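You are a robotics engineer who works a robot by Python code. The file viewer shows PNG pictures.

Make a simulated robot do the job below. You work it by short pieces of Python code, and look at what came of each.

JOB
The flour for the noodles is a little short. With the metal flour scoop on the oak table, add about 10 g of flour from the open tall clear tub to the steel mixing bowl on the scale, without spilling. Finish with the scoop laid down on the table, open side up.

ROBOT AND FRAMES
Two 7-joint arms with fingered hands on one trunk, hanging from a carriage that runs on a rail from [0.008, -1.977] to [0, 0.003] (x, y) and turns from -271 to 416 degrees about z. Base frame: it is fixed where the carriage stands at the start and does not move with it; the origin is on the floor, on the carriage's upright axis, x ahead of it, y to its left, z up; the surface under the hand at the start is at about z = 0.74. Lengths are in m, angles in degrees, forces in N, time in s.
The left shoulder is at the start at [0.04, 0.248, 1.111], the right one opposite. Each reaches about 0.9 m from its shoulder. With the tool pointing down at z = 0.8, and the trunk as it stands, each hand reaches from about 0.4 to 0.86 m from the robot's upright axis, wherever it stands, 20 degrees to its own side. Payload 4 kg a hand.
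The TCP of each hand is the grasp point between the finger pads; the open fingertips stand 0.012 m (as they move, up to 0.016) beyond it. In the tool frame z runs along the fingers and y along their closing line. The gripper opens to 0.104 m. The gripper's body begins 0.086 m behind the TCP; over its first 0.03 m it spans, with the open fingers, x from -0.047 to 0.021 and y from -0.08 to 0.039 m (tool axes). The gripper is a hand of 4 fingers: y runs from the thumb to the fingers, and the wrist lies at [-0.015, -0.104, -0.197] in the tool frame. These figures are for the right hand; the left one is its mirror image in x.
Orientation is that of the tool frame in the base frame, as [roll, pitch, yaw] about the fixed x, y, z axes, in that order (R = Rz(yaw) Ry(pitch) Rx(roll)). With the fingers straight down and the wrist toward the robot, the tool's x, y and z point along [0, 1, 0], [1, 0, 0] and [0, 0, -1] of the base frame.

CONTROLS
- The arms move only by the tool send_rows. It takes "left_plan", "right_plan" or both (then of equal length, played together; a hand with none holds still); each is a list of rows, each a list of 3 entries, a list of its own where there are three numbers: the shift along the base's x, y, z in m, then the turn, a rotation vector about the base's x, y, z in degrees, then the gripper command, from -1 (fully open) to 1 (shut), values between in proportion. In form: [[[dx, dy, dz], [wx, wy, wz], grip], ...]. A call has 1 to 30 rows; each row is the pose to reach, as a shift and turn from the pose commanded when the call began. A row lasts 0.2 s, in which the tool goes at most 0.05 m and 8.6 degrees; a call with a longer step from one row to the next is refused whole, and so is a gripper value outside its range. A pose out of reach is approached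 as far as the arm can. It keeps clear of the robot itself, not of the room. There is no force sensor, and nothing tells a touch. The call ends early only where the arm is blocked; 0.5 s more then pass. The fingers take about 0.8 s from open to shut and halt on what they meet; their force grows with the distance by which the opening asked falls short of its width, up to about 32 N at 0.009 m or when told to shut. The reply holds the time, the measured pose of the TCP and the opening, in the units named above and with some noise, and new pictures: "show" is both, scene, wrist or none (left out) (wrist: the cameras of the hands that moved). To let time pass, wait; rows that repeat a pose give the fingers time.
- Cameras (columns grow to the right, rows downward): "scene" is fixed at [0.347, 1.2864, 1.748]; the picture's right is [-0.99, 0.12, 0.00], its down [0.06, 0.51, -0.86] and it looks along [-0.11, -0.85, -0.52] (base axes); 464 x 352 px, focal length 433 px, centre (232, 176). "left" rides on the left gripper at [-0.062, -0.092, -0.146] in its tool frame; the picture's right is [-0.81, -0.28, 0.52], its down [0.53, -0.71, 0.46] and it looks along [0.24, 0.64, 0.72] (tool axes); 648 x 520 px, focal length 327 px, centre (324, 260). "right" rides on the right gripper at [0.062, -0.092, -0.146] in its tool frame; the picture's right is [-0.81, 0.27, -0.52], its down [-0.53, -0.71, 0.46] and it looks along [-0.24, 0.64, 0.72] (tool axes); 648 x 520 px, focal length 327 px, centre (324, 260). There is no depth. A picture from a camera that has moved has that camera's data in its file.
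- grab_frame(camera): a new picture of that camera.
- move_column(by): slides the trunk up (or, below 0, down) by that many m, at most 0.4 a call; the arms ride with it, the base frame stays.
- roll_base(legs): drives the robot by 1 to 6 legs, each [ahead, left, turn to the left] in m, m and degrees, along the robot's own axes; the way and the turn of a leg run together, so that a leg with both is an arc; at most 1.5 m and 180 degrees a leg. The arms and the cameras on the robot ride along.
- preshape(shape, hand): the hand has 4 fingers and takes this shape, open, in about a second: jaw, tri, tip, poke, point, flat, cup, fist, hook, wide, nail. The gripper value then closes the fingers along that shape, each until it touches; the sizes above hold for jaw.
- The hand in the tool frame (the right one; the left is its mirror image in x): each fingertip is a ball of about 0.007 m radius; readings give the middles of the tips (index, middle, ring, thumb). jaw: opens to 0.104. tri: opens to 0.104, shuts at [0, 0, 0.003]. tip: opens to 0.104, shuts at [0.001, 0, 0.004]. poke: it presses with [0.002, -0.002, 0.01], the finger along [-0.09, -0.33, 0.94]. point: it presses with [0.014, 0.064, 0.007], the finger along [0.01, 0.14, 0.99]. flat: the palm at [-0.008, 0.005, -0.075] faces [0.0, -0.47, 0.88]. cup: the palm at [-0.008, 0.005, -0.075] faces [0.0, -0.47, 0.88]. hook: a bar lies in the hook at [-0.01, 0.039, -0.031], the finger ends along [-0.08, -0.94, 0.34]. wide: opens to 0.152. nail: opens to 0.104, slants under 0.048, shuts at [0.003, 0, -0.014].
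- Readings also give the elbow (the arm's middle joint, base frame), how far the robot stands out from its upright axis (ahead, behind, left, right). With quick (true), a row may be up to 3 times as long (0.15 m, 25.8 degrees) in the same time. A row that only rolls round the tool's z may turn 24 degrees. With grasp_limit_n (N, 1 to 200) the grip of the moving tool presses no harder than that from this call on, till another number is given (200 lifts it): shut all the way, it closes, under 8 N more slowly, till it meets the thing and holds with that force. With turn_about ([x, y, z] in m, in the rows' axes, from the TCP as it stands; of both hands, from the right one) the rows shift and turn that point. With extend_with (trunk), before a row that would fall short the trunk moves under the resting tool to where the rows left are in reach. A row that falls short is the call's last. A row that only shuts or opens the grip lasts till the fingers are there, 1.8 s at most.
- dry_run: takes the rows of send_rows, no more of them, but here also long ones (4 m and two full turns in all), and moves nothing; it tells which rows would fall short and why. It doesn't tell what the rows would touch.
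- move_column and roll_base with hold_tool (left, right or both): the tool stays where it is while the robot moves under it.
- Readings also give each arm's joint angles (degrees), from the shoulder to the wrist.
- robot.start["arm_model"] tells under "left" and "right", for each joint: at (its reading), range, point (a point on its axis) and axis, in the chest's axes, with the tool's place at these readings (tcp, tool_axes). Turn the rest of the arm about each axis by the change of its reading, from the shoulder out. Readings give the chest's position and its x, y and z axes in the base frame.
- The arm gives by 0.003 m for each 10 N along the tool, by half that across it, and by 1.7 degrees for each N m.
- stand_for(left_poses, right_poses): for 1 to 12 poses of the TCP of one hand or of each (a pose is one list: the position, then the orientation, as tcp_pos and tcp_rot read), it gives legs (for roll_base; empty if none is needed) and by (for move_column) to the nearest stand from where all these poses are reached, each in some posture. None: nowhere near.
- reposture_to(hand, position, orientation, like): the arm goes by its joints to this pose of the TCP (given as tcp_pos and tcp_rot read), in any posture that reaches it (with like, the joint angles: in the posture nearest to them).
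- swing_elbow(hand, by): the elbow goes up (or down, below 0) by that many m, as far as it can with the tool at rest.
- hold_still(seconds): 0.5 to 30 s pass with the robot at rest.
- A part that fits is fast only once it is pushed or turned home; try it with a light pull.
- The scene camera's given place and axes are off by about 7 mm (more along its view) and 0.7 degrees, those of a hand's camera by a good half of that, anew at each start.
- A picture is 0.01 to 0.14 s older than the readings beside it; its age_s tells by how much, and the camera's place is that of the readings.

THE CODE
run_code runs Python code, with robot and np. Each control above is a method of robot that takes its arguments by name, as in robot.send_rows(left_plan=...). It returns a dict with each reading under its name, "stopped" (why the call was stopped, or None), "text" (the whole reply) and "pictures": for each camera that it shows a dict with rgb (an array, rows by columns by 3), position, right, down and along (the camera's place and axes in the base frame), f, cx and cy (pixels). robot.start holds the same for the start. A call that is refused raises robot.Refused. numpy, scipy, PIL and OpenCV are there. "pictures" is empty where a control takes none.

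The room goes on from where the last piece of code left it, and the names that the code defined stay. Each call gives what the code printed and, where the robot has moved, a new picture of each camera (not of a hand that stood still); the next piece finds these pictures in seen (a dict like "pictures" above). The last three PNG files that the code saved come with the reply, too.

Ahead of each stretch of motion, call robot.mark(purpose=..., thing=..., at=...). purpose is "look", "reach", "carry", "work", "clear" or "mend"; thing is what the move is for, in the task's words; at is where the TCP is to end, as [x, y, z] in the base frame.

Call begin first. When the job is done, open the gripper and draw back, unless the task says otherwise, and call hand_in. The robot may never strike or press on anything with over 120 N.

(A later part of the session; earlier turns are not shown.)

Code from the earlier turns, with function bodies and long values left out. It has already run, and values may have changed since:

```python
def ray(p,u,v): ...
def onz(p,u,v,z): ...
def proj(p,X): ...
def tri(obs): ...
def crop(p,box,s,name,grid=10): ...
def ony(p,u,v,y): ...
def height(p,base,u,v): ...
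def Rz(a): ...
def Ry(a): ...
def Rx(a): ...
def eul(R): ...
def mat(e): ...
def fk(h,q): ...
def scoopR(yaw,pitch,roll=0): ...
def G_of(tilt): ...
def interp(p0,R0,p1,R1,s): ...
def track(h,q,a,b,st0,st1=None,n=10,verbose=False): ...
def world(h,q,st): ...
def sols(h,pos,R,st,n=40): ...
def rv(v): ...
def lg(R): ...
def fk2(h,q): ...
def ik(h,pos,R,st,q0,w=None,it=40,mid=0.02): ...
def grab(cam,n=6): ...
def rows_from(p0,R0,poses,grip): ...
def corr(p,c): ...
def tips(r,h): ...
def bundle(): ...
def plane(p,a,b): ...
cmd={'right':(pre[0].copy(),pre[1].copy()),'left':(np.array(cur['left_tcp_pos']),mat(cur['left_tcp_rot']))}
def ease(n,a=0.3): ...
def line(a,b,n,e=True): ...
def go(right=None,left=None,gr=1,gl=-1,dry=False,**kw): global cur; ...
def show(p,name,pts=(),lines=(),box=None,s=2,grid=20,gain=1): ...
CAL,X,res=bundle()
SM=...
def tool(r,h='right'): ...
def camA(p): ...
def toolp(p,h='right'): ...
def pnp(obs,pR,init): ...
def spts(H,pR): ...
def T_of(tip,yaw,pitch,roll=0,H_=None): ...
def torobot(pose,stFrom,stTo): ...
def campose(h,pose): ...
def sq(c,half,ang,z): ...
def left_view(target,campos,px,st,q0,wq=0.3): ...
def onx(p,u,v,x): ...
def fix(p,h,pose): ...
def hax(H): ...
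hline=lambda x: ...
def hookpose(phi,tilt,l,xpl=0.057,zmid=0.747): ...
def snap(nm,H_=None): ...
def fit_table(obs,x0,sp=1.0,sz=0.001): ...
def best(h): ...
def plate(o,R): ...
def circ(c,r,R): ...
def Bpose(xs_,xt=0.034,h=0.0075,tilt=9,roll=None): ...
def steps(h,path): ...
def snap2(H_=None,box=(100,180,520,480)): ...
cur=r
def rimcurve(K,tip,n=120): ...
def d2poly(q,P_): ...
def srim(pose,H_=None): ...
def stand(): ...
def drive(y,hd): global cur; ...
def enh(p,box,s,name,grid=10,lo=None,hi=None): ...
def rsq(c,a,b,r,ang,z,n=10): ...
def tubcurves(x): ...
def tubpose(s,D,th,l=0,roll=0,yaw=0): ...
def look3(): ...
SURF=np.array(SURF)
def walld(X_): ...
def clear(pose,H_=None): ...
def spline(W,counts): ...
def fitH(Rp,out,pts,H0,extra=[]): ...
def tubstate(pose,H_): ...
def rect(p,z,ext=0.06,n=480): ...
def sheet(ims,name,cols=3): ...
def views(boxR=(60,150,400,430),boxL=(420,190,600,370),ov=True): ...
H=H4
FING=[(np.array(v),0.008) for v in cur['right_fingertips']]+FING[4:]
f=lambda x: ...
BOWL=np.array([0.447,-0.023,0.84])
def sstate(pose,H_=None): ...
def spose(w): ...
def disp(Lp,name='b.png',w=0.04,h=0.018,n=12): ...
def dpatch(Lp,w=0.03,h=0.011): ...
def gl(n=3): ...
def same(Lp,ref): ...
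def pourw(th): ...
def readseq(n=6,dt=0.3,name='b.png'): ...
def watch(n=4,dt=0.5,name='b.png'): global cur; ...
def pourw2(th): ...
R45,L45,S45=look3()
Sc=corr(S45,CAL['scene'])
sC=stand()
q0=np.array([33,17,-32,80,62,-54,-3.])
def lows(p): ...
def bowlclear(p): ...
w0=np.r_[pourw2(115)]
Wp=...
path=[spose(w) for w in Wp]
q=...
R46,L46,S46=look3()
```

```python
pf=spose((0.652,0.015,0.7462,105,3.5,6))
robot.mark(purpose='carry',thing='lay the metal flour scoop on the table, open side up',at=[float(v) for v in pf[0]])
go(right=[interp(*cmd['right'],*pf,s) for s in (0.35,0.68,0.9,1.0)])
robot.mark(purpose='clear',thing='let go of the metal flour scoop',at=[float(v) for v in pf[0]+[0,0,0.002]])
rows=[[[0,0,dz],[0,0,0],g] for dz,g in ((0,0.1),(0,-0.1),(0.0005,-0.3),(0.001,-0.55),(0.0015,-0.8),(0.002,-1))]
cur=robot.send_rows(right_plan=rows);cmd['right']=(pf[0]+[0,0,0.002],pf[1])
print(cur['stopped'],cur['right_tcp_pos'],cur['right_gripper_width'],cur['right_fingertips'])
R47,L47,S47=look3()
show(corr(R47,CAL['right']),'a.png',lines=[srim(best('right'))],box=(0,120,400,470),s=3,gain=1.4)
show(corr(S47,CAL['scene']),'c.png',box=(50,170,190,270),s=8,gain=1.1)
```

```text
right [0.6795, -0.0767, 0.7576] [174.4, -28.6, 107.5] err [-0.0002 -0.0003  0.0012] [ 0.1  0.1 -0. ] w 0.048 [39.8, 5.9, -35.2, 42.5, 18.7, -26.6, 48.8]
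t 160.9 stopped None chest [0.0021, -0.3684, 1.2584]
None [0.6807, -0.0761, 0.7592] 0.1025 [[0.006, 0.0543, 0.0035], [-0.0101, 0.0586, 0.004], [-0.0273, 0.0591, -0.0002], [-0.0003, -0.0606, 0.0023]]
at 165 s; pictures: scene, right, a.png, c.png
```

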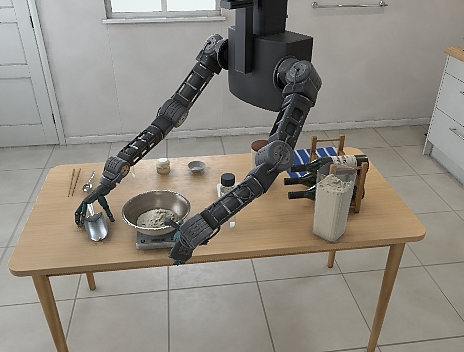

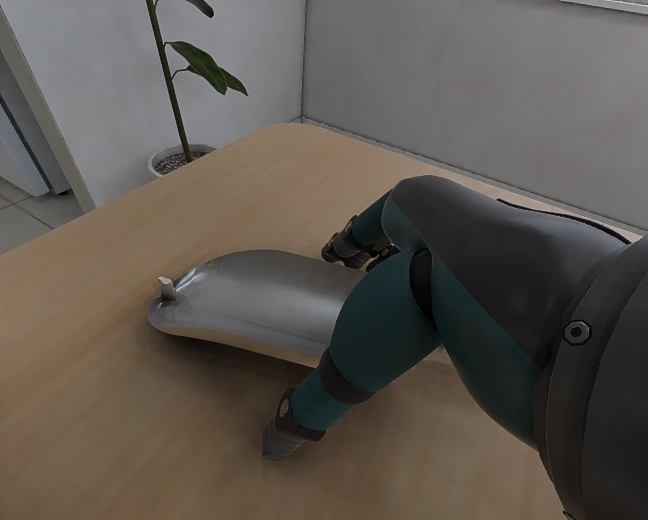

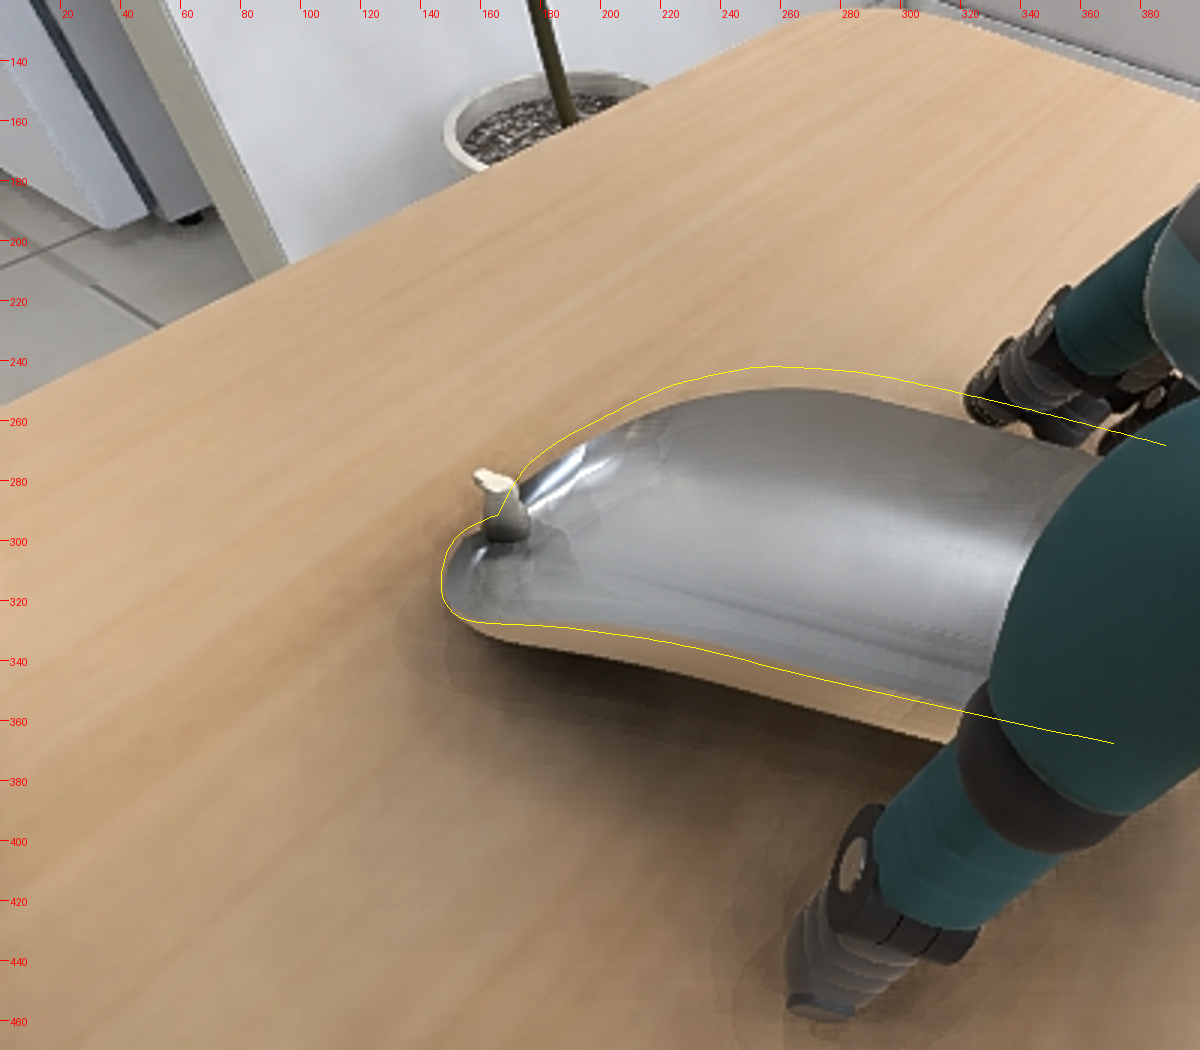

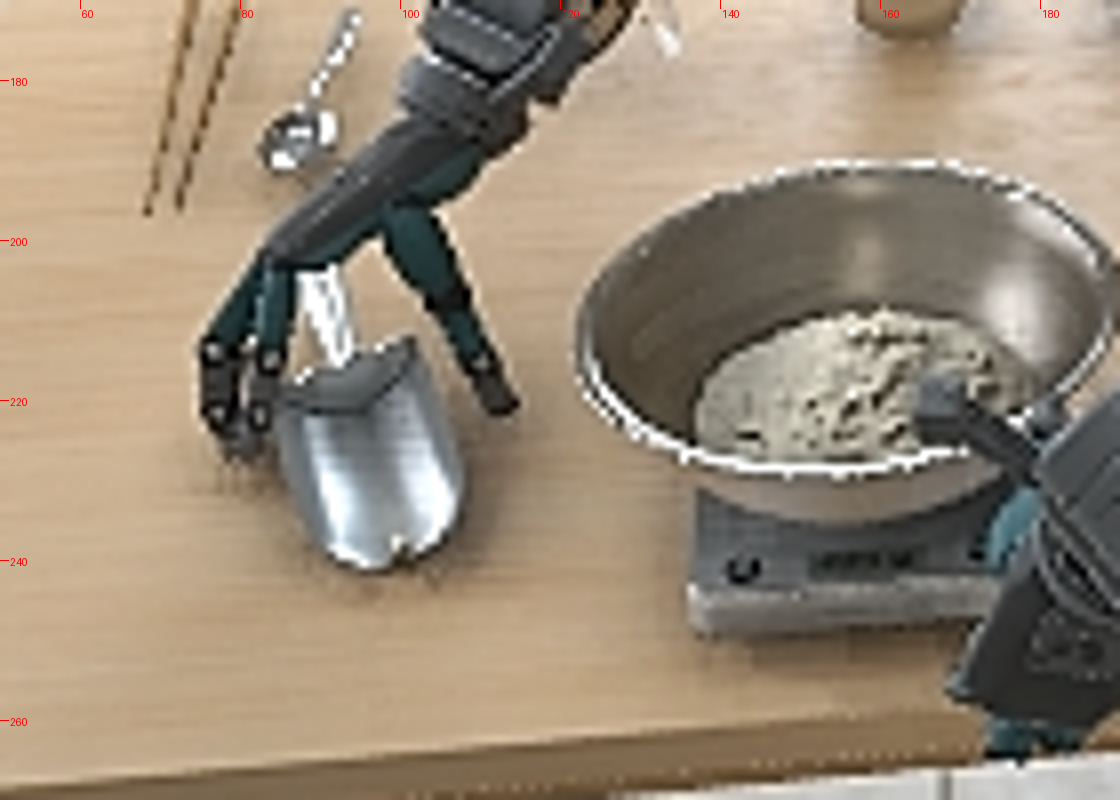

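```python
pR=cmd['right'];pL=cmd['left']
dz=[0.008,0.025,0.05,0.085,0.12,0.155,0.18,0.195,0.2]
pathR=[(pR[0]+[-0.01*max(0,z-0.05)/0.15,-0.06*max(0,z-0.05)/0.15,z],pR[1]) for z in dz]
pathL=[(pL[0]+np.array([-0.01,0.07,0.12])*z/0.2,pL[1]) for z in dz]
go(right=pathR,left=pathL,gr=-1,dry=True)
robot.mark(purpose='clear',thing='draw both hands back from the scoop and the scale',at=[float(v) for v in pathR[-1][0]])
go(right=pathR,left=pathL,gr=-1)
cur=robot.hold_still(seconds=1.0)
R48,L48,S48=look3();disp(L48)
crop(S48,(0,120,464,290),3,'a.png',0)
S0=robot.start['pictures']['scene']
crop(S0,(0,120,464,290),3,'c.png',0)
print(cur['right_gripper_width'],cur['right_fingertips'])
```

```text
every row is in reach
left fingertips at the last pose, as now bent (base frame): [[0.392, 0.247, 0.908], [0.376, 0.246, 0.901], [0.36, 0.251, 0.896], [0.35, 0.21, 1.011]]
right fingertips at the last pose, as now bent (base frame): [[0.72, -0.116, 0.964], [0.73, -0.129, 0.956], [0.734, -0.144, 0.952], [0.612, -0.151, 0.953]]
right [0.6697, -0.1375, 0.9605] [174.3, -28.4, 107.6] err [ 0.     -0.0011  0.0021] [-0.  -0.1  0. ] w 0.1025 [35.6, 23.0, -30.0, 88.1, 24.3, -60.5, 54.0]
left [0.3696, 0.2298, 0.9591] [-109.4, 18.4, 178.4] err [ 0.0031 -0.0007 -0.0001] [ 0.2 -0.   0. ] w 0.1035 [62.9, 29.0, -31.3, 27.8, 76.5, -99.6, 41.4]
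t 167.9 stopped None chest [0.0022, -0.3683, 1.2589]
0.1025 [[0.006, 0.0543, 0.0035], [-0.0101, 0.0586, 0.004], [-0.0273, 0.0591, -0.0002], [-0.0003, -0.0606, 0.0023]]
at 169 s; pictures: scene, right, left, b.png, a.png, c.png
```

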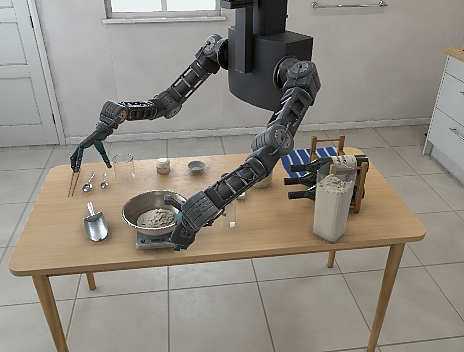

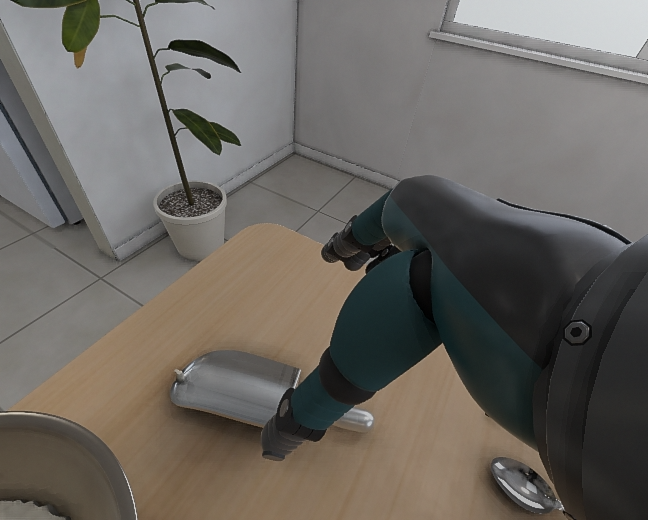

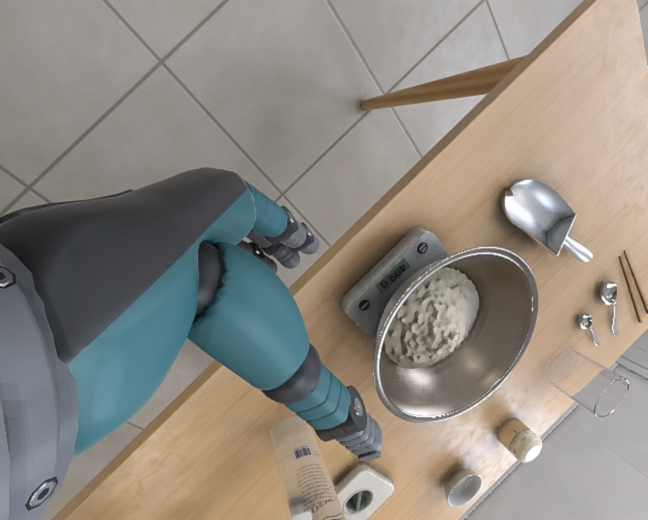

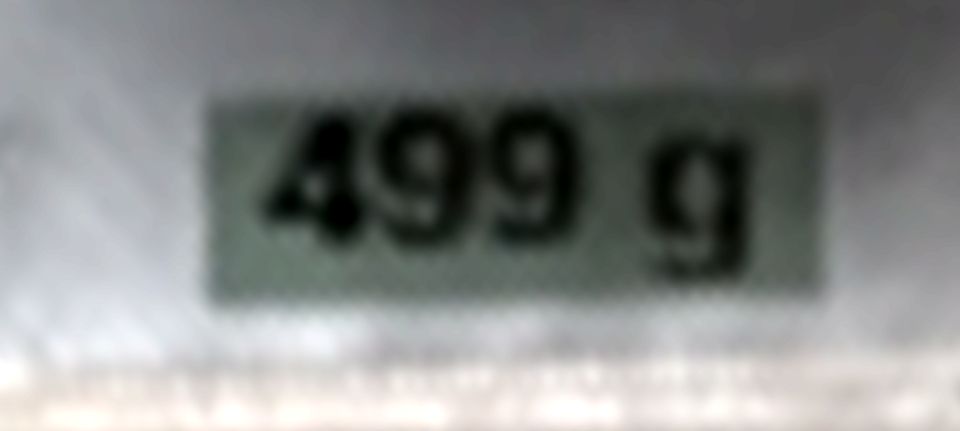

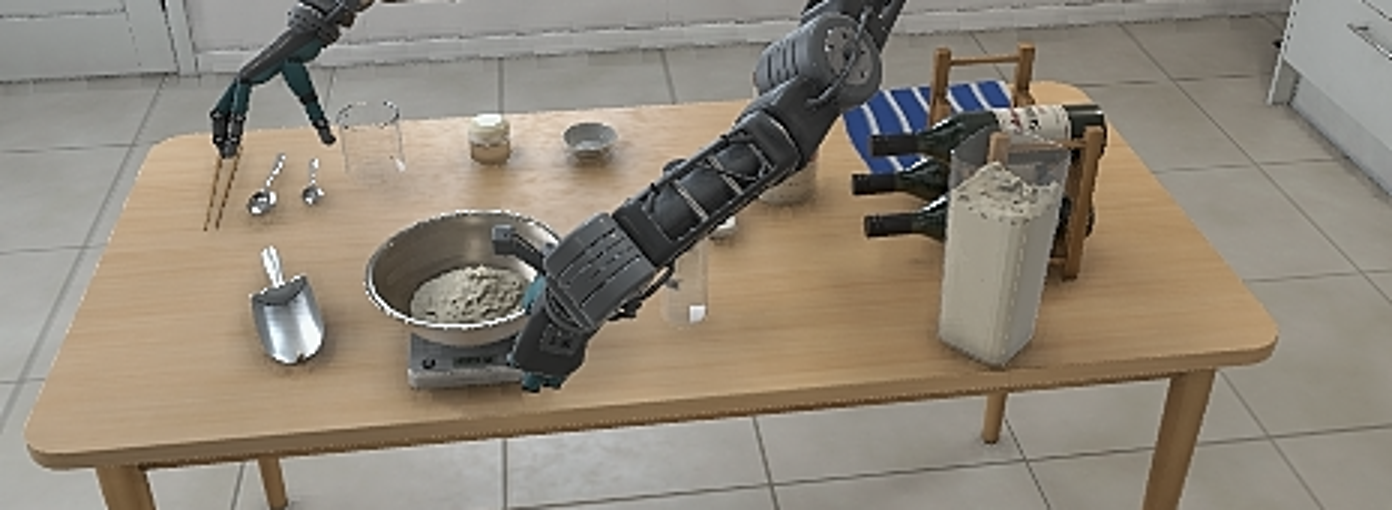

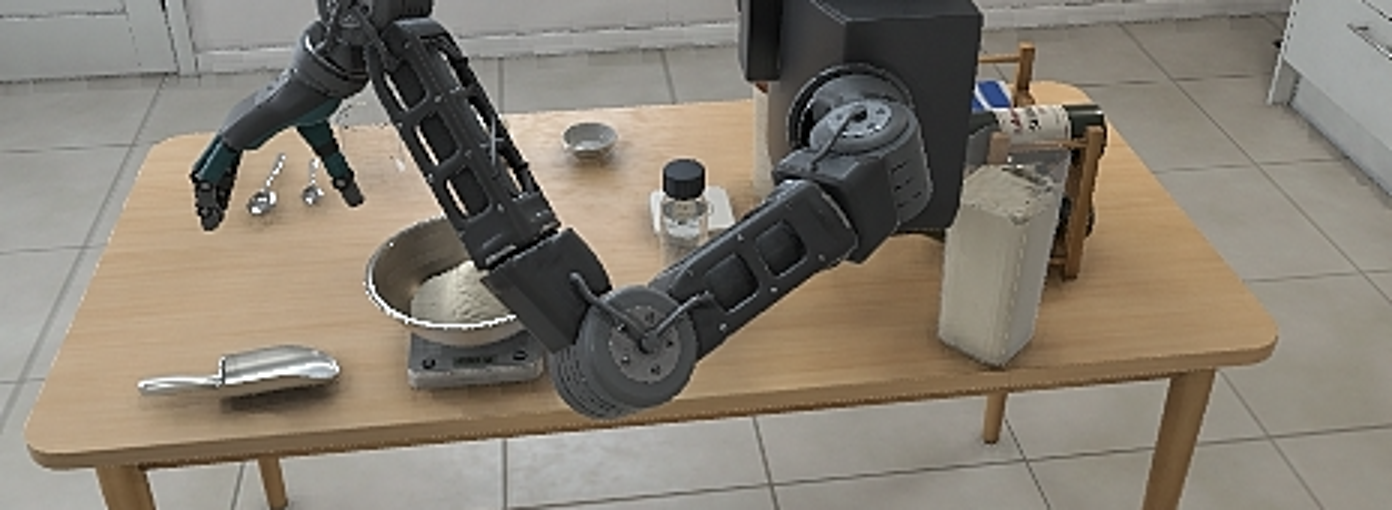

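Request:
hand_in()

```text
Handed in.
```

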